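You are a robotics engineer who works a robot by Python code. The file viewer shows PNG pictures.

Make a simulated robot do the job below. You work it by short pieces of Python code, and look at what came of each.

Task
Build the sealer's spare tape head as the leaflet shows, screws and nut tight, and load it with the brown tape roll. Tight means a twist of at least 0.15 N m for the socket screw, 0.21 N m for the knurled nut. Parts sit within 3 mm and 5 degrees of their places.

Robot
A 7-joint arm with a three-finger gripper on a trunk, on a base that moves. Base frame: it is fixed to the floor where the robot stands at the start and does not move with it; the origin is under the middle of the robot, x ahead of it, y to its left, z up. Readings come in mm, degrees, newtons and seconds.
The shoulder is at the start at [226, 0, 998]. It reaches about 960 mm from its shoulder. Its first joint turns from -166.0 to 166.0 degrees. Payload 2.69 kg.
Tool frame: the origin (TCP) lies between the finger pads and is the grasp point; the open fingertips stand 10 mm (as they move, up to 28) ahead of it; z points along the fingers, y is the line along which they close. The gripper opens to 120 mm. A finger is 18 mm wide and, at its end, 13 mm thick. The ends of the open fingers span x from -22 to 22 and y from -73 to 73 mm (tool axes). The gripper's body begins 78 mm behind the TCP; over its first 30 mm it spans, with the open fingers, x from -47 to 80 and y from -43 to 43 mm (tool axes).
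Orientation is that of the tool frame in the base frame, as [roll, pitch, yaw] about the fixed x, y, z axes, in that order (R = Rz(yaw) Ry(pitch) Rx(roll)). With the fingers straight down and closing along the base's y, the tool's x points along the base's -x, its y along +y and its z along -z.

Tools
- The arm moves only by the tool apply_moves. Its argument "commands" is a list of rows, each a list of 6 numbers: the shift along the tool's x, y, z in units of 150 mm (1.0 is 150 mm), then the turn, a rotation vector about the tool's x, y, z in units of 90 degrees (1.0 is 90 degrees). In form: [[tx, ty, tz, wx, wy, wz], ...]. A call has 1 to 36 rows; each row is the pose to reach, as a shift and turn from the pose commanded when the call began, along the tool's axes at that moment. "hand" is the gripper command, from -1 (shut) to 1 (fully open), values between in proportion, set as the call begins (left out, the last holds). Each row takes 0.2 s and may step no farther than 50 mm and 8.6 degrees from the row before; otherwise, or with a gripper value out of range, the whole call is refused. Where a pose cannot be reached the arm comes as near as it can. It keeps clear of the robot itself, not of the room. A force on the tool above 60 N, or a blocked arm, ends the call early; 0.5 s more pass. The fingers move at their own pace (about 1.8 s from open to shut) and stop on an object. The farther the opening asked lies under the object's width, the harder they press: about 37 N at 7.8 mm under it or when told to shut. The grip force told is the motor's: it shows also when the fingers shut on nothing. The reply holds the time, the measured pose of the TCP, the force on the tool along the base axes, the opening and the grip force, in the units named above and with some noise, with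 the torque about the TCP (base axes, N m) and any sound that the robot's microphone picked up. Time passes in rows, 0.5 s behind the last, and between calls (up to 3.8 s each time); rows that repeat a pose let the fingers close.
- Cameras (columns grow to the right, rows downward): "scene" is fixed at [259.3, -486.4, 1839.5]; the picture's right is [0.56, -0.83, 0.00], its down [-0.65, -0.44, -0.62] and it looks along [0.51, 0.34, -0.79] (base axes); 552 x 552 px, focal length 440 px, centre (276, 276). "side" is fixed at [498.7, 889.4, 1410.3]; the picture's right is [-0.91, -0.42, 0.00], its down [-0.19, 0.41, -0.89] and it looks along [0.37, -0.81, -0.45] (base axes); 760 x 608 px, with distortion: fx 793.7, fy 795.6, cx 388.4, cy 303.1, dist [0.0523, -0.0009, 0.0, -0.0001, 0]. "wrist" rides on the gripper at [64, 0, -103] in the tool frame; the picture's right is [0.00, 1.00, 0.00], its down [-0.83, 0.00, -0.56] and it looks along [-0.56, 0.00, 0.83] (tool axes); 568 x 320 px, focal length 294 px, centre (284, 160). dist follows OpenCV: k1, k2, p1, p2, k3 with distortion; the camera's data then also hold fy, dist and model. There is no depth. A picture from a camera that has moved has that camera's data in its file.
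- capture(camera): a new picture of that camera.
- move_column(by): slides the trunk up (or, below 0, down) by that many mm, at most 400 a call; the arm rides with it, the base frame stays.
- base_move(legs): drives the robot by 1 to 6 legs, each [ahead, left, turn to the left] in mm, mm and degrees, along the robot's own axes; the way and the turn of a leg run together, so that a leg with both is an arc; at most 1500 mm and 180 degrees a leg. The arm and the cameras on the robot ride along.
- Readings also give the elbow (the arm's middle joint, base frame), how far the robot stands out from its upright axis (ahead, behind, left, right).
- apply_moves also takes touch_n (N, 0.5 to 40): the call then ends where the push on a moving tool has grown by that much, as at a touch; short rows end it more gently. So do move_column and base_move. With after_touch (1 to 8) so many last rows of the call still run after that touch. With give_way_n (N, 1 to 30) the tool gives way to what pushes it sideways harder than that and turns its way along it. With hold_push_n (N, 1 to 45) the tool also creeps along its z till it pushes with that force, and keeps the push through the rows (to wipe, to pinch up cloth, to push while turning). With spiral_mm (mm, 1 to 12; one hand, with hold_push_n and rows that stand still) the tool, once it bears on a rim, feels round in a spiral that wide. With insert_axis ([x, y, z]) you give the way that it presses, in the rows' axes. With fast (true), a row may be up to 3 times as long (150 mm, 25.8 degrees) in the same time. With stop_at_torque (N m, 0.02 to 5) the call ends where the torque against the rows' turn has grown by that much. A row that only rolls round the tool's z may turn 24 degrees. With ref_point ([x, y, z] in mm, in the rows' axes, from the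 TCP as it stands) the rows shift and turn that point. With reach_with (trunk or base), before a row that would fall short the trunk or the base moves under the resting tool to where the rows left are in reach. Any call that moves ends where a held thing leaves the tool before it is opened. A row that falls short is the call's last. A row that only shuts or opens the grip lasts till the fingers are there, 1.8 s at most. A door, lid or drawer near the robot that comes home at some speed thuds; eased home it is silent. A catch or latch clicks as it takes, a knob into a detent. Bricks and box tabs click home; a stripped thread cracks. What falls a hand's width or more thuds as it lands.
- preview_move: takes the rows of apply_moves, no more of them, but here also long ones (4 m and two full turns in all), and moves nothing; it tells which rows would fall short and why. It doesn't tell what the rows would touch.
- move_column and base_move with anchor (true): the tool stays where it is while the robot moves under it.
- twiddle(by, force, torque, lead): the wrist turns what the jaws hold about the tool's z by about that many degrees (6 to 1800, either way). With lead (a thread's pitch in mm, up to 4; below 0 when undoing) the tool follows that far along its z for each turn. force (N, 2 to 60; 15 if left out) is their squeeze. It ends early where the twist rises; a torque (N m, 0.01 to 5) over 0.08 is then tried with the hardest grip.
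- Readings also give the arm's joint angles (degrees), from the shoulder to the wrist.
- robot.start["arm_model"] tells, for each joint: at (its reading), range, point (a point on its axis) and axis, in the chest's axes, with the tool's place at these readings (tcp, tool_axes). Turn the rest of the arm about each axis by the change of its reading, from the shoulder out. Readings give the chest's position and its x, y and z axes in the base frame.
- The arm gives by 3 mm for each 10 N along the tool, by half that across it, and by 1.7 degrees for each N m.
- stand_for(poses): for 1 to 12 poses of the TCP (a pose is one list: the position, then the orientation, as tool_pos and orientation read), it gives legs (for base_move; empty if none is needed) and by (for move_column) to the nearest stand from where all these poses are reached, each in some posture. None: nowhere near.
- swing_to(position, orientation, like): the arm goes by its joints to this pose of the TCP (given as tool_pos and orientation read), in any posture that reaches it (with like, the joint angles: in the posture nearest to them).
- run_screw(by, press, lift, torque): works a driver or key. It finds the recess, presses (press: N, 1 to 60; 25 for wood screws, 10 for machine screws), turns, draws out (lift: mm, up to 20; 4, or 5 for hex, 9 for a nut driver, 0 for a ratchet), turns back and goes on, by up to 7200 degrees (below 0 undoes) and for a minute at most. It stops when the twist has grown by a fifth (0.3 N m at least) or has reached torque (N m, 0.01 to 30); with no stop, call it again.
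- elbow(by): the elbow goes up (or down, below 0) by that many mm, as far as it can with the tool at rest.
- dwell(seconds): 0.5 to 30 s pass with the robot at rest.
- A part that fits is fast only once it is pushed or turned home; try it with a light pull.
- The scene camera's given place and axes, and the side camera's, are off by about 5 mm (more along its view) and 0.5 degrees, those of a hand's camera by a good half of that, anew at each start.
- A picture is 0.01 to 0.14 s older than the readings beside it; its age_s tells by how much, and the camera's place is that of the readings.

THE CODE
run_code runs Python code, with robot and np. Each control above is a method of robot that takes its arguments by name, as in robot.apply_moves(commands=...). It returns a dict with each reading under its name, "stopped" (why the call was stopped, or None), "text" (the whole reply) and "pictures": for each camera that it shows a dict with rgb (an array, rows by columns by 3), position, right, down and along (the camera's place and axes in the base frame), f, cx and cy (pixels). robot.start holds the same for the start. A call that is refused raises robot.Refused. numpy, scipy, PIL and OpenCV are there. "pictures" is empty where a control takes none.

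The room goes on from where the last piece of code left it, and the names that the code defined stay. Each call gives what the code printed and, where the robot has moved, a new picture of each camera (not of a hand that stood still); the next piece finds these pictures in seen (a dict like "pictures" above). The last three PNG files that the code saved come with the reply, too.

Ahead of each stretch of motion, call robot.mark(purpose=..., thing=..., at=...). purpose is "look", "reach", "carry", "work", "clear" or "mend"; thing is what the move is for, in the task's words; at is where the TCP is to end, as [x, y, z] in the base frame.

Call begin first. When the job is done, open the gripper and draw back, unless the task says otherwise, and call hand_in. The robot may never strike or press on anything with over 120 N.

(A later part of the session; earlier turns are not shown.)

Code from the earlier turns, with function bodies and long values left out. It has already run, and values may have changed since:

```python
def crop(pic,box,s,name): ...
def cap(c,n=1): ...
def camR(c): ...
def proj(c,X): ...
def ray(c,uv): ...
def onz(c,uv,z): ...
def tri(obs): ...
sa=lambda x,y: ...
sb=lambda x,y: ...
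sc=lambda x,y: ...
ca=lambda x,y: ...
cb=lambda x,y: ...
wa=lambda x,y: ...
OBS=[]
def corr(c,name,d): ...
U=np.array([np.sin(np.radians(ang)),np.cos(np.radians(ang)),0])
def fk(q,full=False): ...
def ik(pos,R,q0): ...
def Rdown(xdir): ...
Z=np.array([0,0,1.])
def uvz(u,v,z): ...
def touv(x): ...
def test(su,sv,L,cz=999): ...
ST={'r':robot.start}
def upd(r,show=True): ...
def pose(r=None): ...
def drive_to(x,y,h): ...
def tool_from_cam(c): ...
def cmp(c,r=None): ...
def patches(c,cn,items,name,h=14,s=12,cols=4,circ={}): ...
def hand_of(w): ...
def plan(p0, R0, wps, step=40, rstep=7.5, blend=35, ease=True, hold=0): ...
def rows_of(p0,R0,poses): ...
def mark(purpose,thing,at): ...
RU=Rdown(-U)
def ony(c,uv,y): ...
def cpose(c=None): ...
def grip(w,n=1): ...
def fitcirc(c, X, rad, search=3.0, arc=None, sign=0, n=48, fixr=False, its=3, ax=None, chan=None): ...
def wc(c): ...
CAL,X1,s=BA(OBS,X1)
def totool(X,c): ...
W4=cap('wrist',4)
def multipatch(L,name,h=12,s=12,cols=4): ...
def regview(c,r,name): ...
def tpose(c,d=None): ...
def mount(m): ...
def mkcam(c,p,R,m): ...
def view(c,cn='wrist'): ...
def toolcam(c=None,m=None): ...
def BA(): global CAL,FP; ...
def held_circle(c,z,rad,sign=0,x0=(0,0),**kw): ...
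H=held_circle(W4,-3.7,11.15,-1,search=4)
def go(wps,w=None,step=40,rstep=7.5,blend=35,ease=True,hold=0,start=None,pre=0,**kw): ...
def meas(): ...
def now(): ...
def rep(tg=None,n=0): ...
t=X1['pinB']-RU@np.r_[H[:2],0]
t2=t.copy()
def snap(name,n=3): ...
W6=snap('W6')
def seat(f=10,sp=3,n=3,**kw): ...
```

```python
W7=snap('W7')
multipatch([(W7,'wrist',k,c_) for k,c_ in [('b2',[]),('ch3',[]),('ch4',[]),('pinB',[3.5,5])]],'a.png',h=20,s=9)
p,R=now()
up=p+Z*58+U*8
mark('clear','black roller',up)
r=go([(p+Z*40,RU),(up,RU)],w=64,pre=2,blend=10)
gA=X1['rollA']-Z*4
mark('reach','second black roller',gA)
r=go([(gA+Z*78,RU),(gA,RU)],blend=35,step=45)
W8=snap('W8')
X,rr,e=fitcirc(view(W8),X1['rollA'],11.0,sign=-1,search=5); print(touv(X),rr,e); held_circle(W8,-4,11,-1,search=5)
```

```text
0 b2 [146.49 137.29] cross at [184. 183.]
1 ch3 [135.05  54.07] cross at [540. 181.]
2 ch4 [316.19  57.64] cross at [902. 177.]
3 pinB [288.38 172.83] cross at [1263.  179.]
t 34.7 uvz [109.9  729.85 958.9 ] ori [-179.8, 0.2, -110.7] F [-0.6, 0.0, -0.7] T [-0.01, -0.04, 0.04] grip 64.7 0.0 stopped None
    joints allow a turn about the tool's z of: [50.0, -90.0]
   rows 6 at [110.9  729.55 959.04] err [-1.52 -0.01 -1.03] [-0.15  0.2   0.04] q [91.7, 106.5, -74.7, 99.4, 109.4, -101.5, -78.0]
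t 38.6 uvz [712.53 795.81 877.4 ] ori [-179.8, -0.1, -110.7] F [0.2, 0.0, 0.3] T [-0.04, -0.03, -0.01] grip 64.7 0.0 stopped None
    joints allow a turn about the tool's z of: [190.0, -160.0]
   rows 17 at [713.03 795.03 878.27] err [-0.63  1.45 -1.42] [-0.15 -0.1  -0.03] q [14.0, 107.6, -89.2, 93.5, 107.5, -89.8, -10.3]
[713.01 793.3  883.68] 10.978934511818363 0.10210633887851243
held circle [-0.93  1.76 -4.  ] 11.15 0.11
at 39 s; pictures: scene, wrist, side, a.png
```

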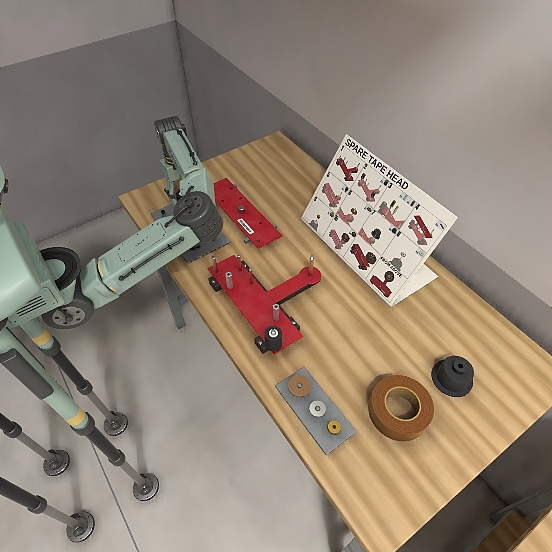

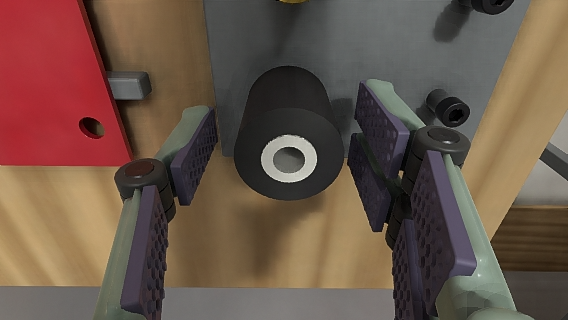

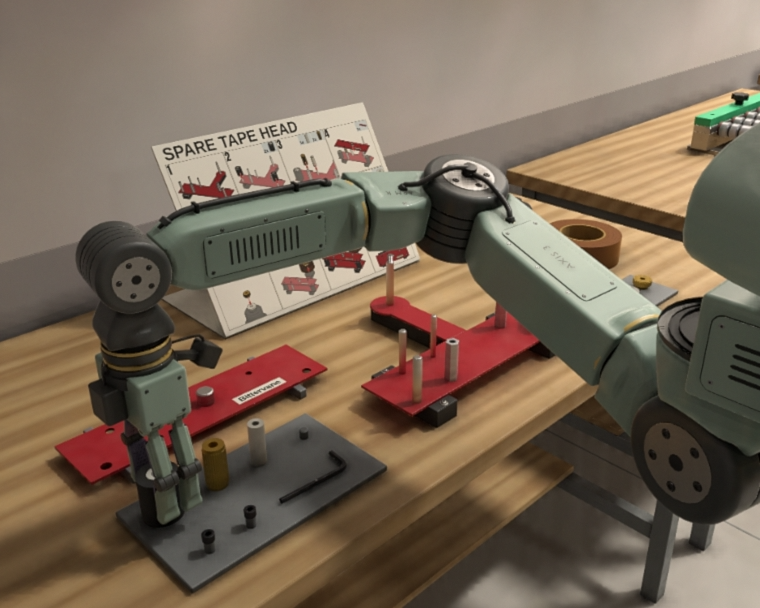

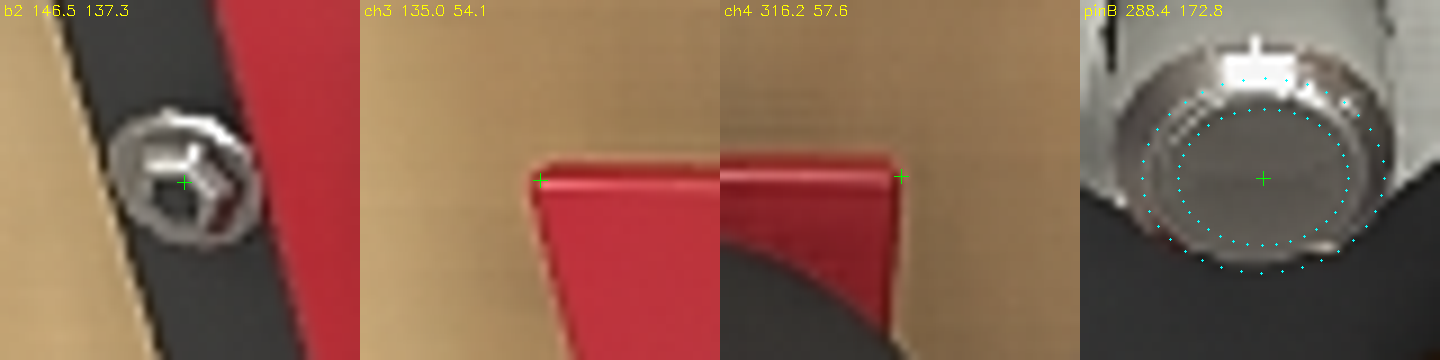

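```python
for k,uv,sg in [('b2',(146.6,136.8),.3),('ch3',(134.6,54.4),.4),('ch4',(316.0,57.5),.4),('pinB',(287.8,172.6),.3)]: OBS.append((k,'wrist',W7,uv,sg))
def grip(w,n=1,shift=(0,0,0)):
    p,R=now(); sh=np.array(shift,float)
    r=upd(robot.apply_moves(commands=[[float(v) for v in np.r_[sh/150,0,0,0]]]*n,hand=hand_of(w)))
    ST['cmd']=(p+R@sh,R) if not r['stopped'] else None; rep(); return r
# still features of this view: plate hole and screw
for k,rad in [('hA',6.44)]:
    X,rr,e=fitcirc(view(W8),X1[k],rad,search=4); print(k,touv(X-X1[k]),rr,e); OBS.append((k,'wrist',W8,tuple(proj(view(W8),X)),.3))
X,rr,e=fitcirc(view(W8),X1['rollA'],11.0,sign=-1,search=5); OBS.append(('rollA','wrist',W8,tuple(proj(view(W8),X)),.3))
r=grip(35,shift=(0,1,0))
p,R=now(); pa=X1['pinA']
mark('carry','second black roller',pa-Z*12)
r=go([(p+Z*85,RU),(pa+U*32+Z*72,RU)],blend=25)
W9=snap('W9')
HA=held_circle(W9,-5.2,11,-1,search=5)
multipatch([(W9,'wrist',k,c_) for k,c_ in [('pinA',[3.7,5.8]),('pinBr',[3,4.8]),('ch1',[]),('ch2',[]),('b3',[]),('white',[4.2]),('brass',[5.2]),('hS2',[4.5]),('hB',[6.4]),('knob',[]),('scr1',[]),('scr2',[])]],'a.png',h=16,s=10)
```

```text
hA [-0.03 -0.89  0.  ] 6.441319699649398 0.09081243136417244
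t 39.8 uvz [713.71 793.86 878.8 ] ori [-179.8, -0.1, -110.7] F [-0.3, 0.8, 0.1] T [-0.03, -0.02, -0.04] grip 43.6 35.9 stopped None
    joints allow a turn about the tool's z of: [190.0, -160.0]
   at [713.03 794.19 879.24] tilt [-0.04  0.2 ]
t 42.6 uvz [425.73 728.81 986.9 ] ori [-179.8, 0.0, -110.7] F [-0.2, -0.6, -0.3] T [0.01, 0.0, -0.01] grip 43.6 35.7 stopped None
    joints allow a turn about the tool's z of: [70.0, -150.0]
   rows 12 at [425.86 729.42 986.77] err [-0.21  0.87 -0.01] [-0.2  -0.01  0.01] q [61.6, 107.3, -63.8, 117.2, 117.9, -103.7, -26.8]
held circle [-0.97  0.05 -5.2 ] 10.92 0.1
0 pinA [286.98  33.55] cross at [160. 155.]
1 pinBr [163.94 -45.94] cross at [479. 161.]
2 ch1 [305.43  51.4 ] cross at [804. 164.]
3 ch2 [188.68  50.64] cross at [1117.  156.]
4 b3 [320.43 -23.58] cross at [164. 484.]
5 white [219.03 235.22] cross at [480. 482.]
6 brass [224.73 269.84] cross at [797. 478.]
7 hS2 [ 52.88 127.43] cross at [1119.  484.]
8 hB [82.33 64.43] cross at [163. 804.]
9 knob [ 93.65 202.94] cross at [476. 799.]
10 scr1 [293.79 278.21] cross at [798. 802.]
11 scr2 [295.07 253.68] cross at [1121.  797.]
at 43 s; pictures: scene, wrist, side, a.png
```

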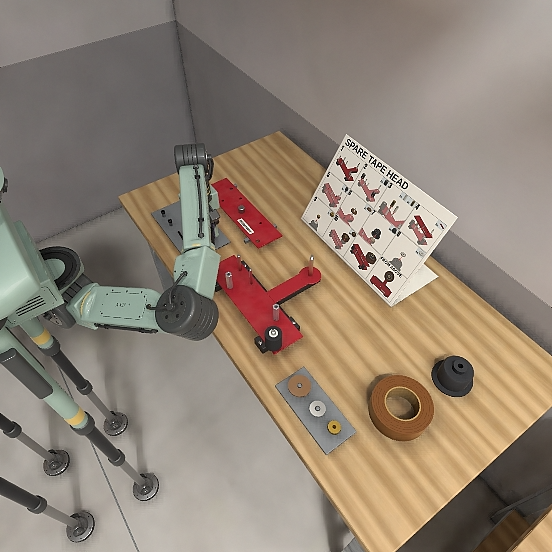

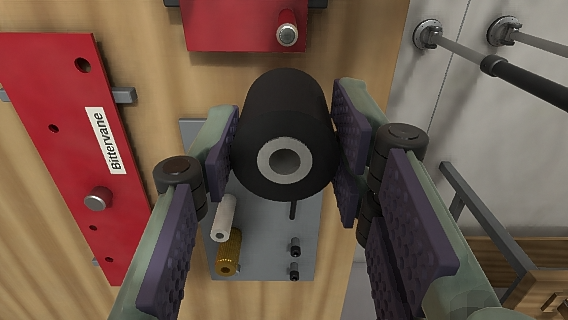

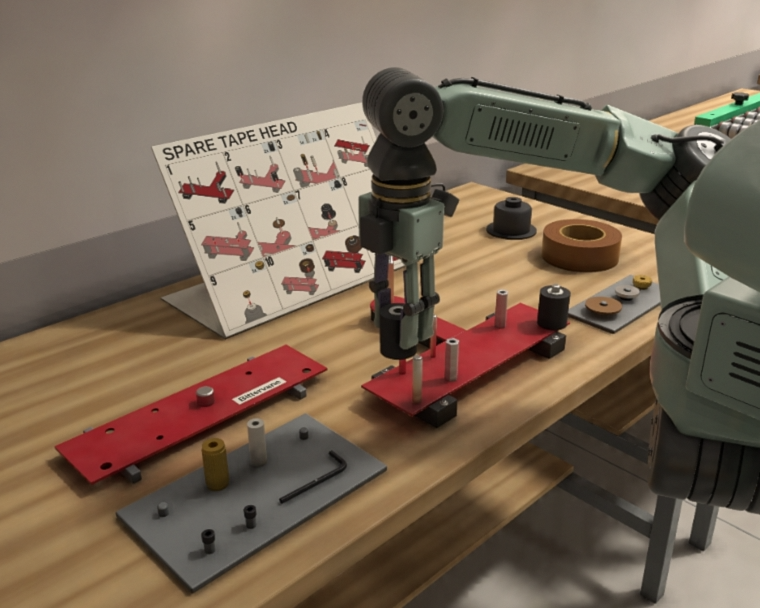

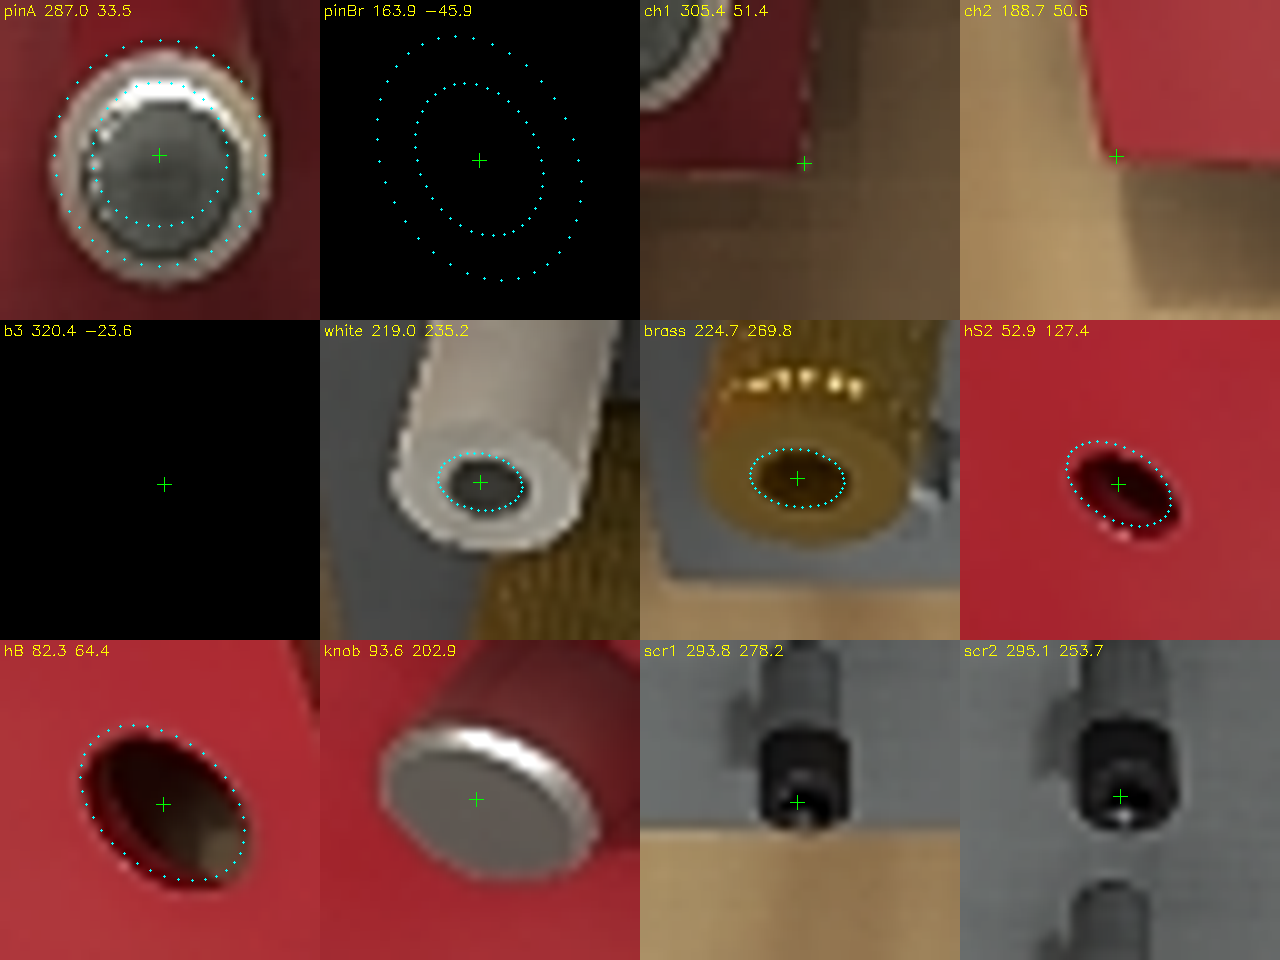

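```python
RAD={'white':4.25,'brass':5.27,'hS2':4.5,'hS1':4.5,'hB':6.44,'hA':6.44,'hW':4.47,'hBr':5.45,'st1':4.2,'st2':4.2}
def addc(c,keys,search=3,sg=.25):
    for k in keys:
        X,rr,e=fitcirc(view(c),X1[k],RAD[k],search=search,sign=1); ok=abs(rr-RAD[k])<0.5 and e<0.25
        print(k,touv(X-X1[k]),round(rr,2),round(e,2),ok)
        if ok: OBS.append((k,'wrist',c,tuple(proj(view(c),X)),sg))
addc(W9,['white','brass','hS2','hB'])
for k,uv,sg in [('pinA',(287.3,35.3),.3),('ch1',(305.6,52.0),.5),('ch2',(187.4,50.6),.5),('knob',(94.75,204.2),.5),('scr1',(294.4,278.4),.5),('scr2',(295.6,253.9),.5)]: OBS.append((k,'wrist',W9,uv,sg))
BA()
for k in ['pinB','pinA','pinBr','pinW','st1','st2','ch4','tray2','rollA','white','brass','knob','spin']: print(k,touv(X1[k]))
zt=tpose(W8)[0][2]-X1['rollA'][2]; print(zt)
HA=held_circle(W9,zt,11,-1,search=5)
```

```text
white [ 0.92 -0.69  0.  ] 4.16 0.09 True
brass [ 0.54 -0.72  0.  ] 5.11 0.08 True
hS2 [ 1.21 -0.27  0.  ] 4.44 0.09 True
hB [ 0.9  -0.09  0.  ] 6.44 0.09 True
cost 66.5 n 439 {'side': array([-3.57, -0.72, 10.03,  0.15,  0.14,  0.17]), 'scene': array([-1.58, -6.52,  4.58, -0.1 , -0.38, -0.16]), 'wrist': array([-0.98, -1.36,  1.79, -0.09,  0.24, -0.18])} fingers [ 8.88  4.27 21.84  0.46  8.02 23.35]
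W2 [526.01 793.29 945.28] cam-true [0.53 0.48 0.37] read-true [-0.95  0.15 -0.88] rot [-0.   -0.02  0.06]
W3 [524.32 794.18 879.87] cam-true [-0.99  0.33  1.37] read-true [0.82 0.3  1.13] rot [-0.03  0.02  0.04]
W4 [136.05 729.78 988.92] cam-true [ 0.33 -1.67  1.21] read-true [ 0.38  0.9  -0.92] rot [-0.01 -0.01  0.02]
W7 [104.42 729.47 902.19] cam-true [ 0.33  0.17 -0.04] read-true [-0.32  0.02 -0.19] rot [ 0.   -0.02  0.  ]
W8 [713.2  795.23 878.74] cam-true [ 0.33 -0.99  0.4 ] read-true [-0.67  0.58 -1.34] rot [-0.01  0.   -0.02]
W9 [425.26 729.58 986.59] cam-true [0.73 0.44 0.04] read-true [ 0.47 -0.77  0.31] rot [ 0.01  0.01 -0.08]
pinB [104.97 728.34 914.85]
pinA [394.31 728.46 914.83]
pinBr [359.02 788.38 914.84]
pinW [299.2  788.14 914.76]
st1 [324.27 733.43 907.62]
st2 [164.61 778.16 907.57]
ch4 [ 80.2  713.76 850.66]
tray2 [490.18 684.33 828.28]
rollA [713.59 793.47 883.67]
white [590.83 793.45 883.7 ]
brass [646.83 793.44 883.67]
knob [573.37 927.75 857.22]
spin [228.49 942.68 934.36]
-4.931123894937741
held circle [-1.2   0.07 -4.93] 10.97 0.1
at 43 s; pictures: none, as the robot has not moved
```

```python
ST['cmd']=tpose(W9)
t=X1['pinA']-RU@np.r_[HA[:2],0]; t[2]=969.5
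r=go([(t+Z*8+U*3,RU),(t,RU)],step=25,blend=6)
t2=t.copy(); t2[2]=900.8
r=go([(t2,RU)],step=5,ease=False,touch_n=20)
```

```text
t 43.7 uvz [392.23 729.34 968.3 ] ori [-179.8, -0.1, -110.7] F [0.2, -0.1, -1.2] T [-0.05, 0.0, 0.01] grip 43.6 35.9 stopped None
    joints allow a turn about the tool's z of: [60.0, -140.0]
   rows 4 at [392.82 728.99 968.38] err [-0.29  0.47 -1.12] [-0.16 -0.09  0.01] q [67.0, 106.1, -65.6, 119.0, 116.3, -102.3, -31.4]
t 46.9 uvz [393.14 728.35 900.5 ] ori [-179.8, 0.1, -111.0] F [2.8, -1.3, 1.2] T [-0.06, -0.14, 0.0] grip 43.6 35.6 stopped None
    joints allow a turn about the tool's z of: [110.0, -140.0]
   rows 14 at [393.14 728.57 901.37] err [0.04 0.04 0.57] [-0.19  0.09 -0.16] q [67.6, 101.0, -72.7, 124.5, 108.9, -97.5, -30.0]
at 47 s; pictures: scene, wrist, side
```

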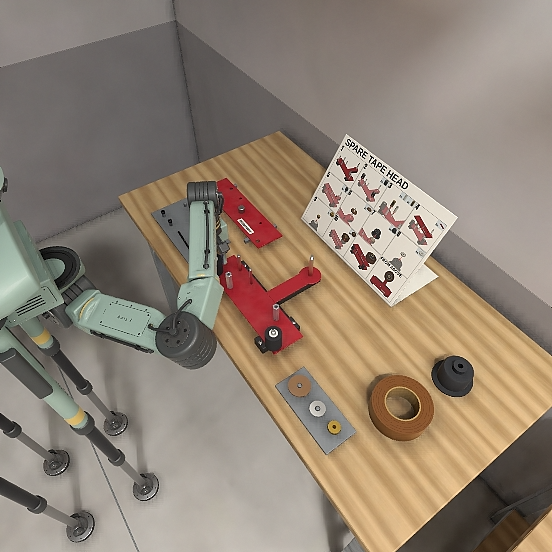

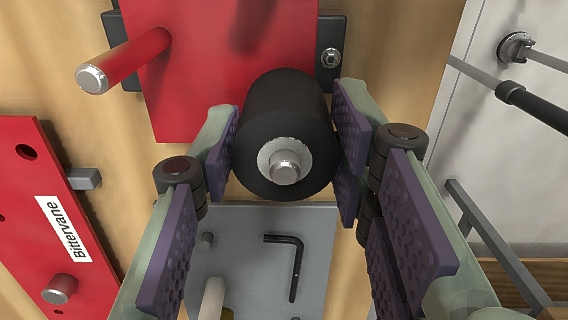

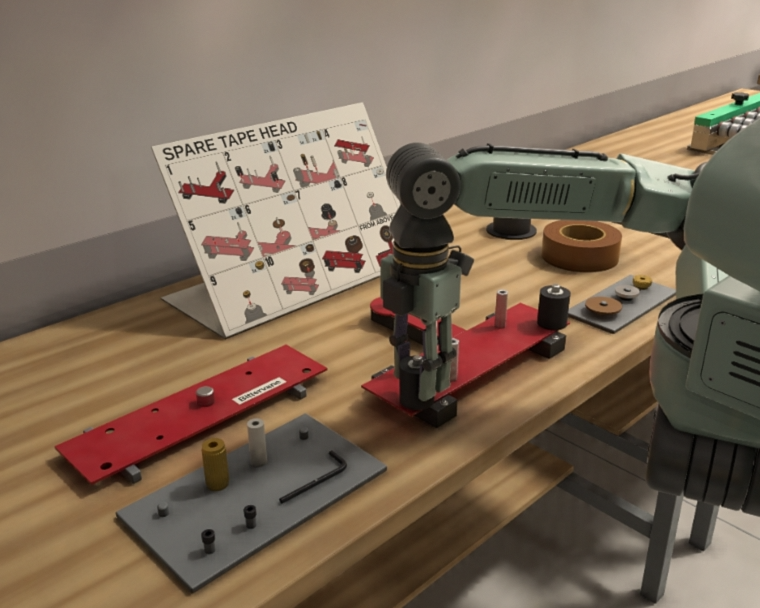

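```python
W10=snap('W10')
multipatch([(W10,'wrist',k,c_) for k,c_ in [('pinA',[3.7,5.8]),('pinBr',[3,4.8]),('ch2',[]),('b3',[5]),('tray2',[]),('knob',[])]],'a.png',h=20,s=9,cols=3)
addc(W10,['hB'])
p,R=now()
up=p+Z*56+U*8
mark('clear','second black roller',up)
r=go([(p+Z*40,RU),(up,RU)],w=58,pre=2,blend=10)
gW=X1['white']-Z*4
mark('reach','white roller',gW)
r=go([(gW+Z*70,RU),(gW,RU)],w=38,blend=35,step=45)
W11=snap('W11')
X,rr,e=fitcirc(view(W11),X1['white'],4.25,sign=1,search=5); print(touv(X),rr,e); held_circle(W11,-4,4.25,1,search=5)
```

```text
0 pinA [284.82 174.99] cross at [178. 180.]
1 pinBr [88.01 80.23] cross at [540. 182.]
2 ch2 [156.51 142.14] cross at [896. 181.]
3 b3 [330.16  58.24] cross at [181. 542.]
4 tray2 [339.11 206.46] cross at [541. 544.]
5 knob [ 54.38 298.03] cross at [903. 540.]
hB [-0.42 -0.64  0.  ] 6.42 0.08 True
t 48.8 uvz [401.3 729.  956.5] ori [179.9, -0.3, -110.7] F [-0.9, 0.2, -0.5] T [0.02, 0.01, 0.03] grip 57.7 0.1 stopped None
    joints allow a turn about the tool's z of: [70.0, -140.0]
   rows 6 at [401.49 729.11 956.83] err [0.38 0.58 0.03] [ 0.1  -0.33  0.04] q [65.7, 106.0, -66.8, 119.8, 115.7, -101.3, -30.0]
t 50.8 uvz [590.89 794.96 878.7 ] ori [180.0, -0.1, -110.9] F [1.1, -0.3, -0.2] T [-0.01, 0.0, -0.01] grip 37.6 0.0 stopped None
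    joints allow a turn about the tool's z of: [190.0, -160.0]
   rows 8 at [590.76 794.36 879.28] err [-0.07  0.9  -0.42] [-0.01 -0.09 -0.13] q [33.3, 106.8, -84.9, 106.5, 107.5, -90.1, -15.9]
[590.61 793.83 883.7 ] 4.313658235484751 0.08556938270247154
held circle [-0.12  0.52 -4.  ] 4.34 0.08
at 51 s; pictures: scene, wrist, side, a.png
```

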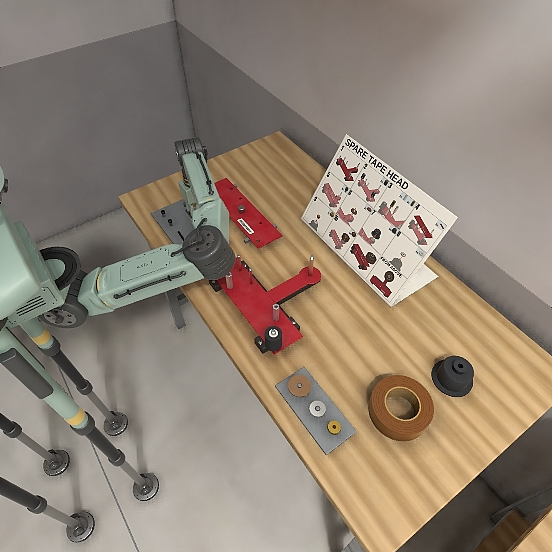

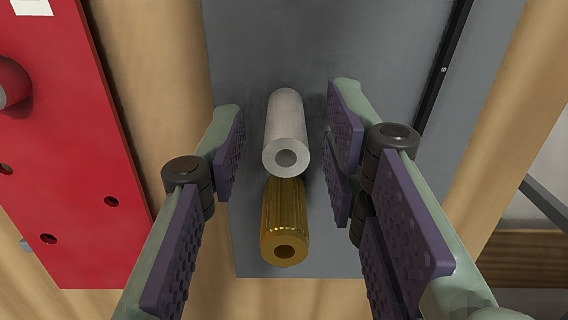

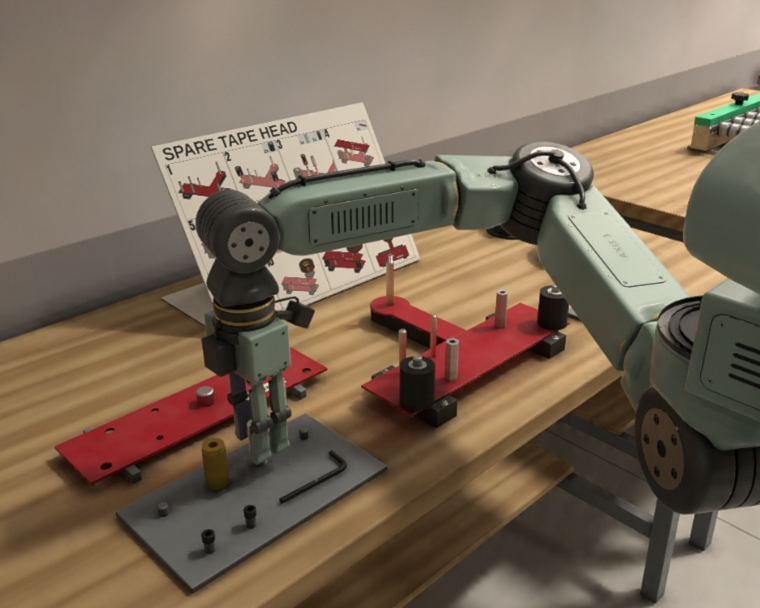

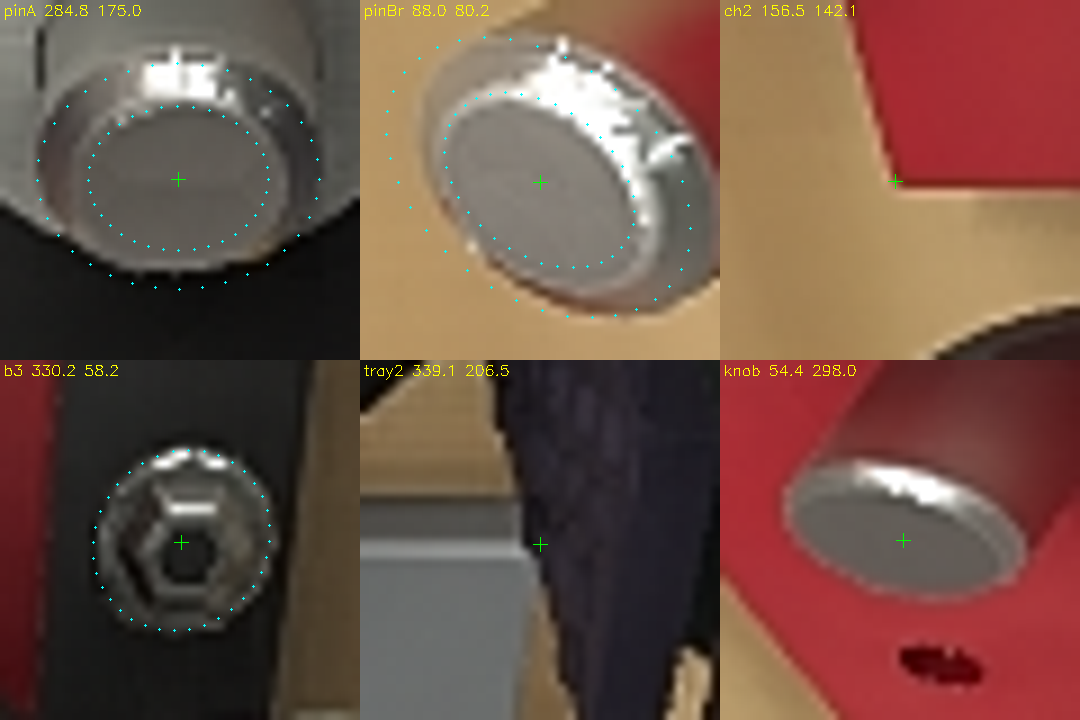

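```python
for k,uv,sg in [('pinA',(285.25,175.2),.3),('pinBr',(88.2,80.9),.4),('ch2',(156.2,142.7),.4),('b3',(330.6,57.9),.3),('knob',(54.4,297.5),.5)]: OBS.append((k,'wrist',W10,uv,sg))
addc(W11,['white','brass','hS1','hA','hW'],search=4)
r=grip(8)
p,R=now(); pw=X1['pinW']
mark('carry','white roller',pw-Z*12)
r=go([(p+Z*112,RU),(pw+U*28+Z*68,RU)],blend=35)
W12=snap('W12')
HW=held_circle(W12,-4.4,4.25,1,search=5)
multipatch([(W12,'wrist',k,c_) for k,c_ in [('pinW',[2.2,3.8]),('pinBr',[3,4.8]),('st1',[4.2]),('pinA',[3.7]),('ch2',[]),('brass',[5.2]),('hB',[6.4]),('scr1',[])]],'a.png',h=16,s=10)
```

```text
white [-0.22  0.38  0.  ] 4.31 0.09 True
brass [-0.3   0.47  0.  ] 5.28 0.09 True
hS1 [0.02 0.38 0.  ] 4.49 0.01 True
hA [-3.1   1.57  0.  ] 6.42 0.13 True
hW [-0.05  0.3   0.  ] 4.42 0.07 True
t 51.8 uvz [590.56 792.41 879.5 ] ori [180.0, -0.1, -110.9] F [0.1, 0.2, 0.7] T [0.0, 0.01, 0.0] grip 18.3 33.7 stopped None
    mean force: [0.07, 0.0, 0.07] | joints allow a turn about the tool's z of: [190.0, -160.0]
   at [591.06 793.17 879.16] tilt [-0.11 -0.01]
t 54.8 uvz [326.08 788.07 983.6 ] ori [-179.9, -0.1, -110.9] F [-0.5, 0.5, 0.1] T [-0.01, 0.02, -0.03] grip 17.9 36.4 stopped None
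    joints allow a turn about the tool's z of: [80.0, -130.0]
   rows 12 at [326.58 787.83 983.96] err [-0.62 -0.31  1.19] [-0.08 -0.12 -0.08] q [67.7, 107.5, -69.2, 105.1, 112.8, -104.5, -46.3]
held circle [-0.66  0.6  -4.4 ] 4.33 0.07
0 pinW [284.39  43.34] cross at [164. 163.]
1 pinBr [283.16 138.28] cross at [482. 163.]
2 st1 [372.45  84.21] cross at [805. 162.]
3 pinA [364.82 181.06] cross at [1118.  161.]
4 ch2 [265.64 159.36] cross at [156. 484.]
5 brass [277.69 320.19] cross at [477. 482.]
6 hB [174.67 165.37] cross at [797. 484.]
7 scr1 [331.19 320.54] cross at [1122.  475.]
at 55 s; pictures: scene, wrist, side, a.png
```

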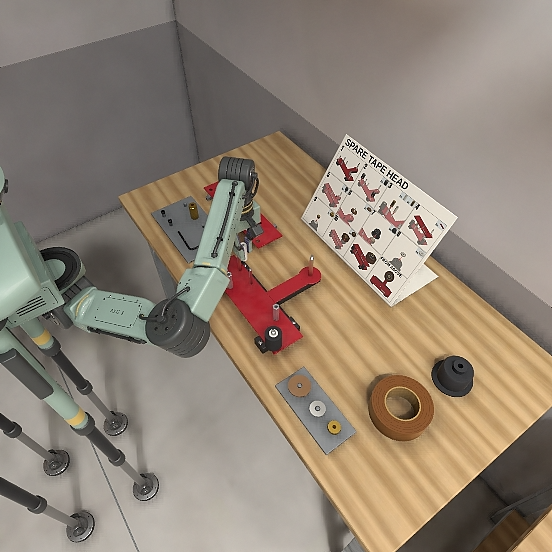

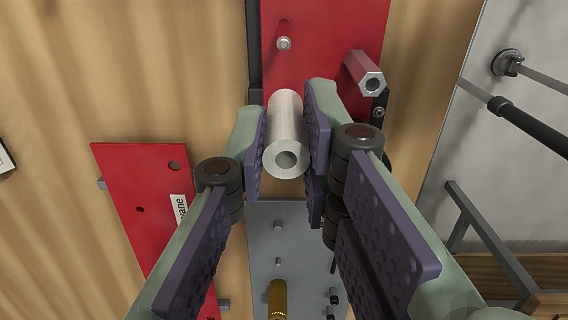

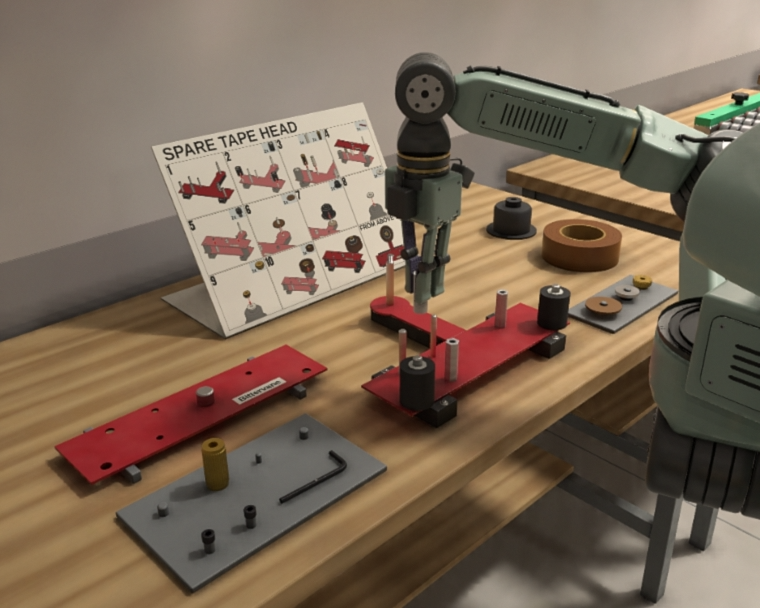

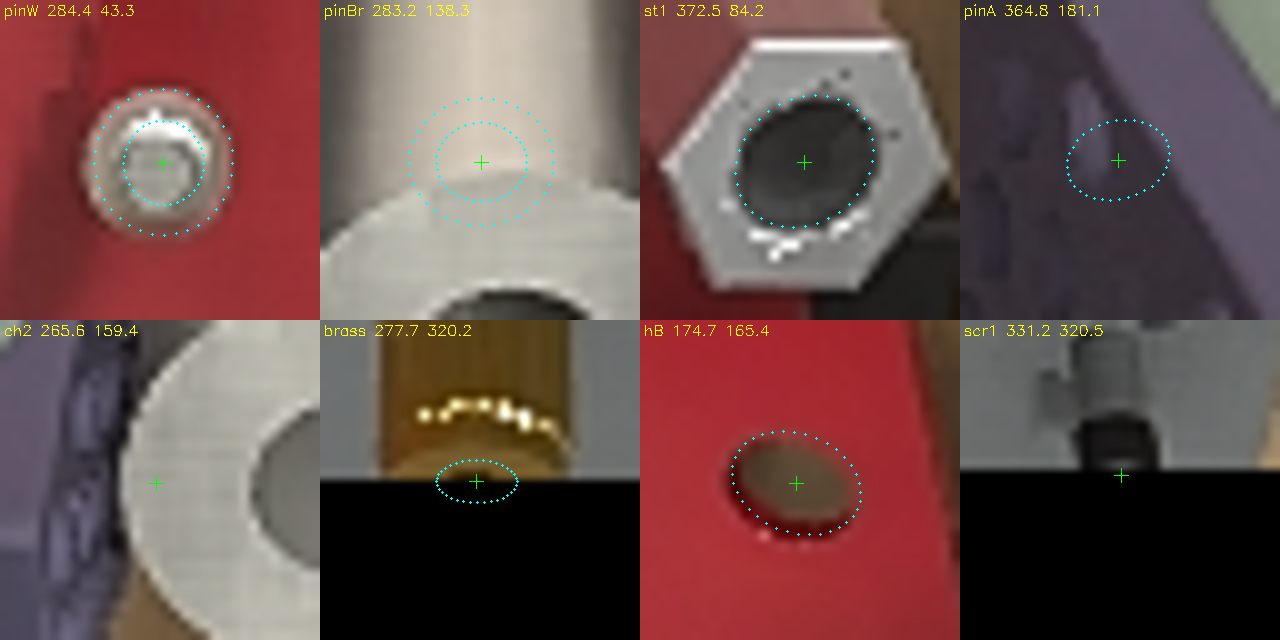

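```python
OBS[:]=[o for o in OBS if not (o[0]=='hA' and o[2] is W11)]
OBS.append(('pinW','wrist',W12,(283.7,43.9),.3)); addc(W12,['st1','hB','hS2'])
BA()
for k in ['pinW','pinBr','st1','brass']: print(k,touv(X1[k]))
zt=tpose(W11)[0][2]-X1['white'][2]; print(zt)
HW=held_circle(W12,zt,4.3,1,search=3); o=held_circle(W12,zt,9.6,0,HW[:2],arc=(100,260),search=2)
hb=held_circle(W12,zt+55.4,9.6,0,HW[:2],arc=(-70,70),fixr=True,search=3)
ST['cmd']=tpose(W12)
if np.linalg.norm(hb[:2]-HW[:2])<1.2:
    t=X1['pinW']-RU@np.r_[HW[:2],0]; t[2]=970
    r=go([(t+Z*7+U*3,RU),(t,RU)],step=25,blend=6)
    t2=t.copy(); t2[2]=906.0+zt-0.3
    r=go([(t2,RU)],step=5,ease=False,touch_n=20)
```

```text
st1 [ 0.3  -0.16  0.  ] 4.38 0.1 True
hB [0.83 0.69 0.  ] 6.48 0.08 True
hS2 [1.43 1.41 0.  ] 4.36 0.08 True
cost 71.2 n 485 {'side': array([-3.57, -1.05,  9.74,  0.13,  0.13,  0.16]), 'scene': array([-1.71, -6.76,  4.34, -0.1 , -0.37, -0.16]), 'wrist': array([-0.94, -1.41,  1.9 , -0.09,  0.22, -0.18])} fingers [ 8.87  4.27 21.83  0.44  8.1  23.42]
W7 [104.4  729.5  902.27] cam-true [ 0.34  0.13 -0.12] read-true [-0.3  -0.01 -0.27] rot [ 0.   -0.02  0.  ]
W8 [713.26 795.35 878.77] cam-true [ 0.27 -1.11  0.37] read-true [-0.73  0.46 -1.37] rot [-0.01  0.   -0.01]
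W9 [425.31 729.57 986.57] cam-true [0.68 0.46 0.06] read-true [ 0.42 -0.76  0.33] rot [ 0.01  0.   -0.1 ]
W10 [393.1  728.69 901.5 ] cam-true [0.05 0.09 0.74] read-true [ 0.04 -0.33 -1.  ] rot [ 0.01 -0.05  0.02]
W11 [590.83 794.07 879.44] cam-true [-0.21 -0.32  0.41] read-true [ 0.06  0.89 -0.74] rot [-0.01  0.02 -0.02]
W12 [326.63 787.64 982.94] cam-true [ 0.46 -0.05  1.37] read-true [-0.56  0.43  0.66] rot [-0.02  0.05 -0.01]
pinW [299.26 788.24 914.81]
pinBr [359.17 788.46 914.91]
st1 [324.25 733.42 907.64]
brass [646.82 793.62 883.57]
-4.169569882117344
held circle [-0.75  0.61 -4.17] 4.33 0.07
held circle [-0.74  0.62 -4.17] 9.51 0.09
held circle [-1.52  0.53 51.23] 9.6 0.08
t 56.1 uvz [297.64 788.39 970.1 ] ori [-179.9, -0.1, -110.9] F [0.7, -0.6, -0.4] T [0.0, -0.04, -0.01] grip 17.9 36.7 stopped None
    joints allow a turn about the tool's z of: [90.0, -120.0]
   rows 4 at [298.49 788.05 969.86] err [-0.02 -0.81 -0.14] [-0.09 -0.07 -0.11] q [70.4, 105.1, -70.2, 105.2, 110.2, -104.3, -49.8]
t 59.3 uvz [299.05 788.17 901.6 ] ori [-179.9, -0.1, -110.9] F [0.9, 0.1, 0.4] T [0.0, 0.02, 0.0] grip 17.9 36.2 stopped None
    joints allow a turn about the tool's z of: [150.0, -120.0]
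   rows 14 at [299.   788.44 901.5 ] err [ 0.48 -0.41 -0.03] [-0.04 -0.12 -0.12] q [71.4, 100.7, -76.1, 110.2, 104.9, -99.1, -48.6]
at 59 s; pictures: scene, wrist, side
```

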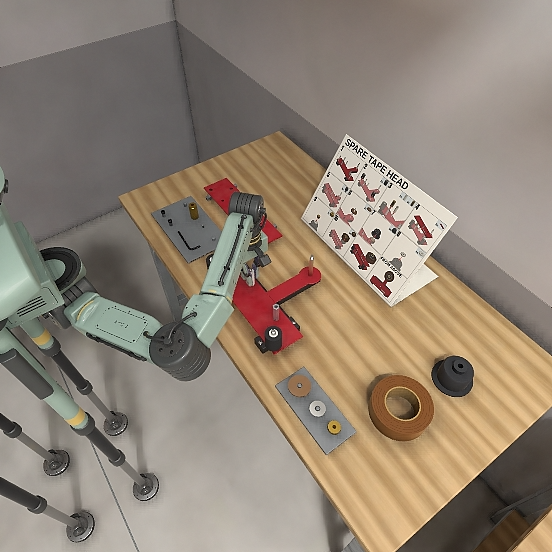

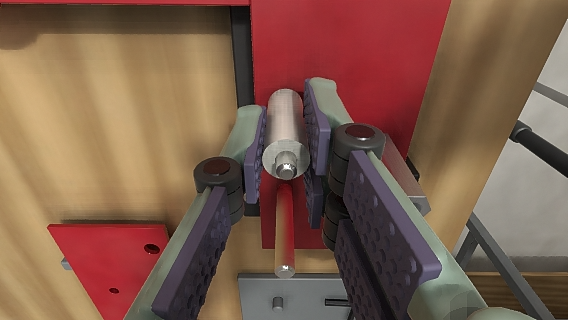

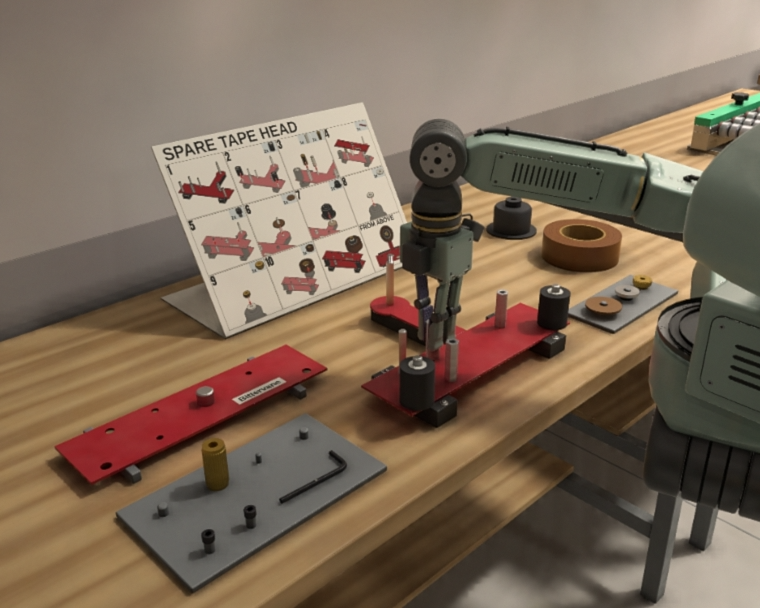

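```python
p,R=now()
up=p+Z*58+U*6
mark('clear','white roller',up)
r=go([(p+Z*42,RU),(up,RU)],w=33,pre=2,blend=10)
gB=X1['brass']-Z*4
mark('reach','brass roller',gB)
r=go([(gB+Z*76,RU),(gB,RU)],w=44,blend=35,step=45)
W13=snap('W13')
addc(W13,['brass','hA','hBr'],search=4); held_circle(W13,-4,5.27,1,search=5)
```

```text
t 61.3 uvz [305.49 789.9  958.9 ] ori [179.7, 0.1, -110.8] F [0.7, -0.2, -0.1] T [0.01, -0.04, -0.03] grip 33.0 0.0 stopped None
    joints allow a turn about the tool's z of: [90.0, -120.0]
   rows 6 at [305.21 789.38 959.21] err [ 0.7   0.53 -0.32] [ 0.24  0.13 -0.  ] q [69.9, 104.8, -71.0, 106.0, 110.2, -103.6, -48.8]
t 64.1 uvz [648.33 791.85 878.2 ] ori [179.7, 0.2, -111.0] F [-0.5, -0.4, -0.5] T [-0.01, 0.0, 0.04] grip 43.8 0.1 stopped None
    joints allow a turn about the tool's z of: [190.0, -160.0]
   rows 12 at [647.52 792.22 878.98] err [ 0.7  -1.4  -0.59] [ 0.35  0.1  -0.13] q [24.7, 108.1, -87.5, 101.4, 108.5, -88.8, -12.9]
brass [ 0.43 -1.2   0.  ] 5.32 0.09 True
hA [ 0.53 -0.75  0.  ] 6.43 0.05 True
hBr [ 0.64 -0.85  0.  ] 5.54 0.08 True
held circle [-0.13 -0.17 -4.  ] 5.35 0.09
at 64 s; pictures: scene, wrist, side
```

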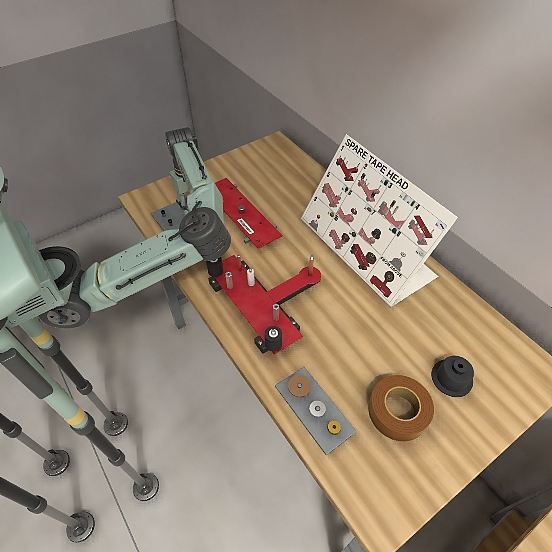

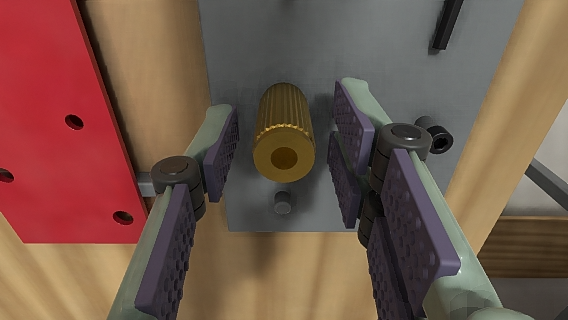

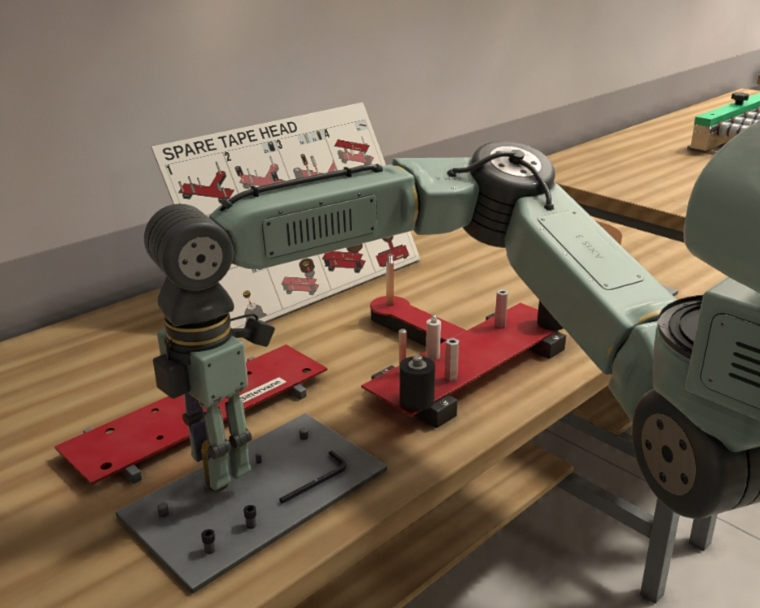

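```python
r=grip(14,shift=(0,-0.5,0))
p,R=now(); pq=X1['pinBr']
mark('carry','brass roller',pq-Z*12)
r=go([(p+Z*108,RU),(pq+U*28+Z*68,RU)],blend=35)
W14=snap('W14')
multipatch([(W14,'wrist',k,c_) for k,c_ in [('pinBr',[3,4.8]),('pinA',[3.7]),('b3',[5]),('hB',[6.4])]],'a.png',h=16,s=10)
addc(W14,['hB','hS2','hS1'])
```

```text
t 65.0 uvz [645.31 793.75 879.  ] ori [179.7, 0.2, -111.0] F [0.1, -0.2, 0.2] T [-0.04, -0.02, 0.05] grip 23.1 31.8 stopped None
    joints allow a turn about the tool's z of: [190.0, -160.0]
   at [645.88 794.44 879.22] tilt [ 0.14 -0.3 ]
t 67.7 uvz [386.49 790.25 982.5 ] ori [179.7, 0.2, -111.0] F [-1.4, -0.9, -2.3] T [0.0, 0.01, 0.03] grip 23.1 31.6 stopped None
    joints allow a turn about the tool's z of: [210.0, -130.0]
   rows 11 at [386.77 789.8  982.55] err [-0.4   1.34 -0.36] [ 0.38  0.12 -0.13] q [60.1, 106.3, -68.2, 106.2, 112.8, -105.4, -37.4]
0 pinBr [286.39  43.08] cross at [164. 161.]
1 pinA [383.6  104.04] cross at [476. 160.]
2 b3 [395.05  37.72] cross at [800. 157.]
3 hB [161.58 110.98] cross at [1116.  160.]
hB [-0.09  0.87  0.  ] 6.5 0.1 True
hS2 [0.05 1.02 0.  ] 4.44 0.08 True
hS1 [-0.32  0.28  0.  ] 6.69 0.04 False
at 68 s; pictures: scene, wrist, side, a.png
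```

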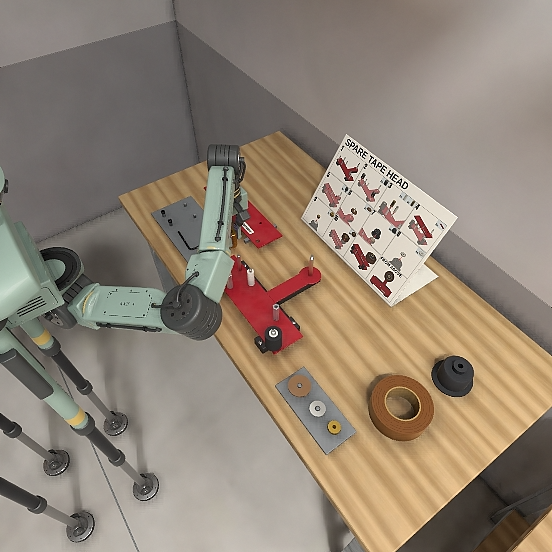

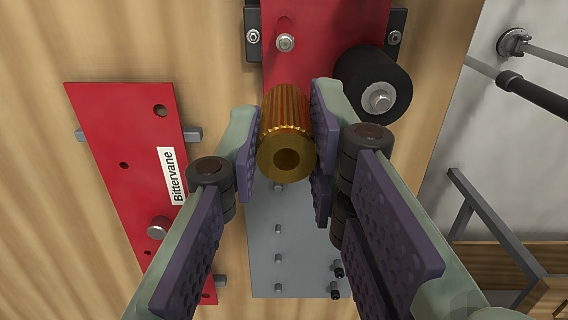

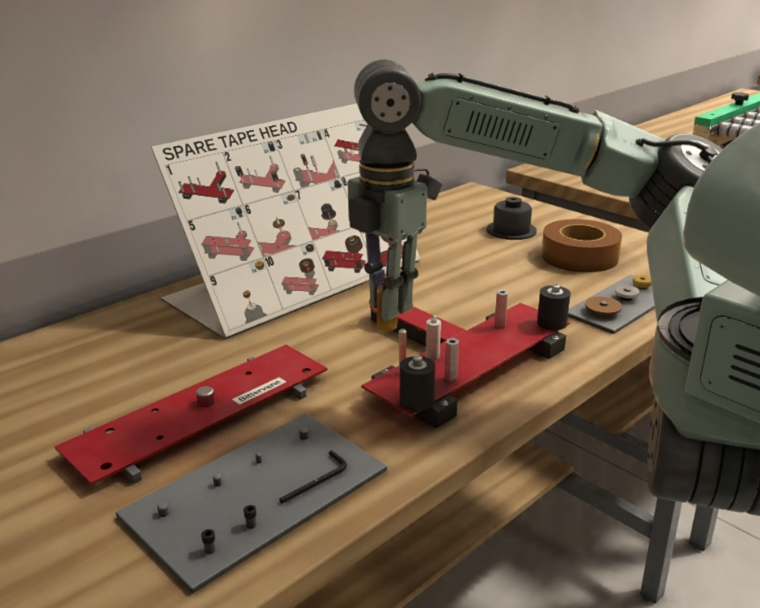

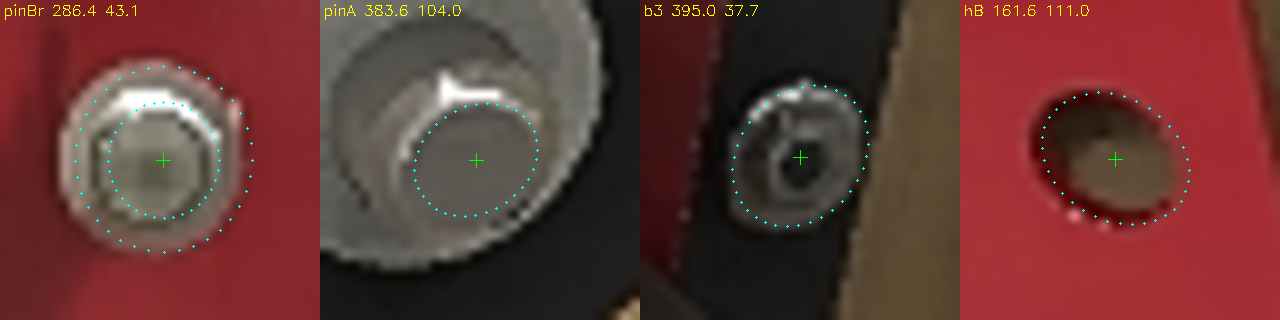

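```python
for k,uv,sg in [('pinBr',(285.1,43.3),.3),('pinA',(383.2,104.1),.4),('b3',(394.8,37.7),.3)]: OBS.append((k,'wrist',W14,uv,sg))
BA()
pg,Rg=tpose(W13); zt=pg[2]-X1['brass'][2]; print(zt)
HB=held_circle(W14,zt,5.3,1,search=3)
ST['cmd']=tpose(W14)
t=X1['pinBr']-Rg@HB; t[2]=970
r=go([(t+Z*7+U*3,Rg),(t,Rg)],step=25,blend=6)
t2=t.copy(); t2[2]=906.0+zt-0.3
r=go([(t2,Rg)],step=5,ease=False,touch_n=20)
```

```text
cost 74.4 n 513 {'side': array([-3.08, -1.23,  9.31,  0.12,  0.1 ,  0.14]), 'scene': array([-1.57, -6.78,  4.15, -0.1 , -0.38, -0.18]), 'wrist': array([-0.97, -1.41,  1.98, -0.09,  0.24, -0.2 ])} fingers [ 8.87  4.26 21.82  0.41  8.12 23.42]
W9 [425.3  729.51 986.65] cam-true [ 0.68  0.52 -0.02] read-true [ 0.42 -0.7   0.25] rot [ 0.01 -0.   -0.1 ]
W10 [393.11 728.65 901.58] cam-true [0.04 0.13 0.66] read-true [ 0.03 -0.3  -1.08] rot [-0.   -0.04  0.02]
W11 [590.87 793.94 879.5 ] cam-true [-0.25 -0.18  0.35] read-true [ 0.02  1.02 -0.8 ] rot [-0.01  0.02 -0.01]
W12 [326.65 787.65 983.02] cam-true [ 0.44 -0.06  1.29] read-true [-0.58  0.41  0.58] rot [-0.02  0.05 -0.02]
W13 [647.3  793.21 878.81] cam-true [-0.59 -0.61  0.94] read-true [ 1.03 -1.36 -0.61] rot [-0.01  0.01 -0.01]
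W14 [386.94 789.22 982.05] cam-true [0.11 0.14 0.56] read-true [-0.44  1.03  0.45] rot [ 0.02 -0.01  0.02]
-4.6989789074963255
held circle [-0.14  0.75 -4.7 ] 5.3 0.09
t 69.0 uvz [358.07 789.5  970.7 ] ori [179.7, 0.2, -111.0] F [-1.3, 0.5, -2.4] T [-0.01, -0.07, 0.01] grip 23.1 31.5 stopped None
    joints allow a turn about the tool's z of: [90.0, -130.0]
   rows 4 at [358.65 789.2  970.99] err [-0.55 -0.05  0.99] [-0.08  0.02  0.01] q [64.6, 108.0, -71.1, 106.9, 113.4, -102.0, -42.1]
t 72.3 uvz [358.74 789.56 901.8 ] ori [179.7, 0.2, -111.0] F [0.2, -1.2, -2.3] T [-0.01, 0.02, 0.0] grip 23.1 31.0 stopped None
    joints allow a turn about the tool's z of: [220.0, -130.0]
   rows 14 at [358.94 789.97 901.42] err [-0.26  0.72  0.42] [-0.09  0.   -0.01] q [65.3, 102.6, -77.0, 112.2, 107.0, -97.1, -40.4]
at 72 s; pictures: scene, wrist, side
```

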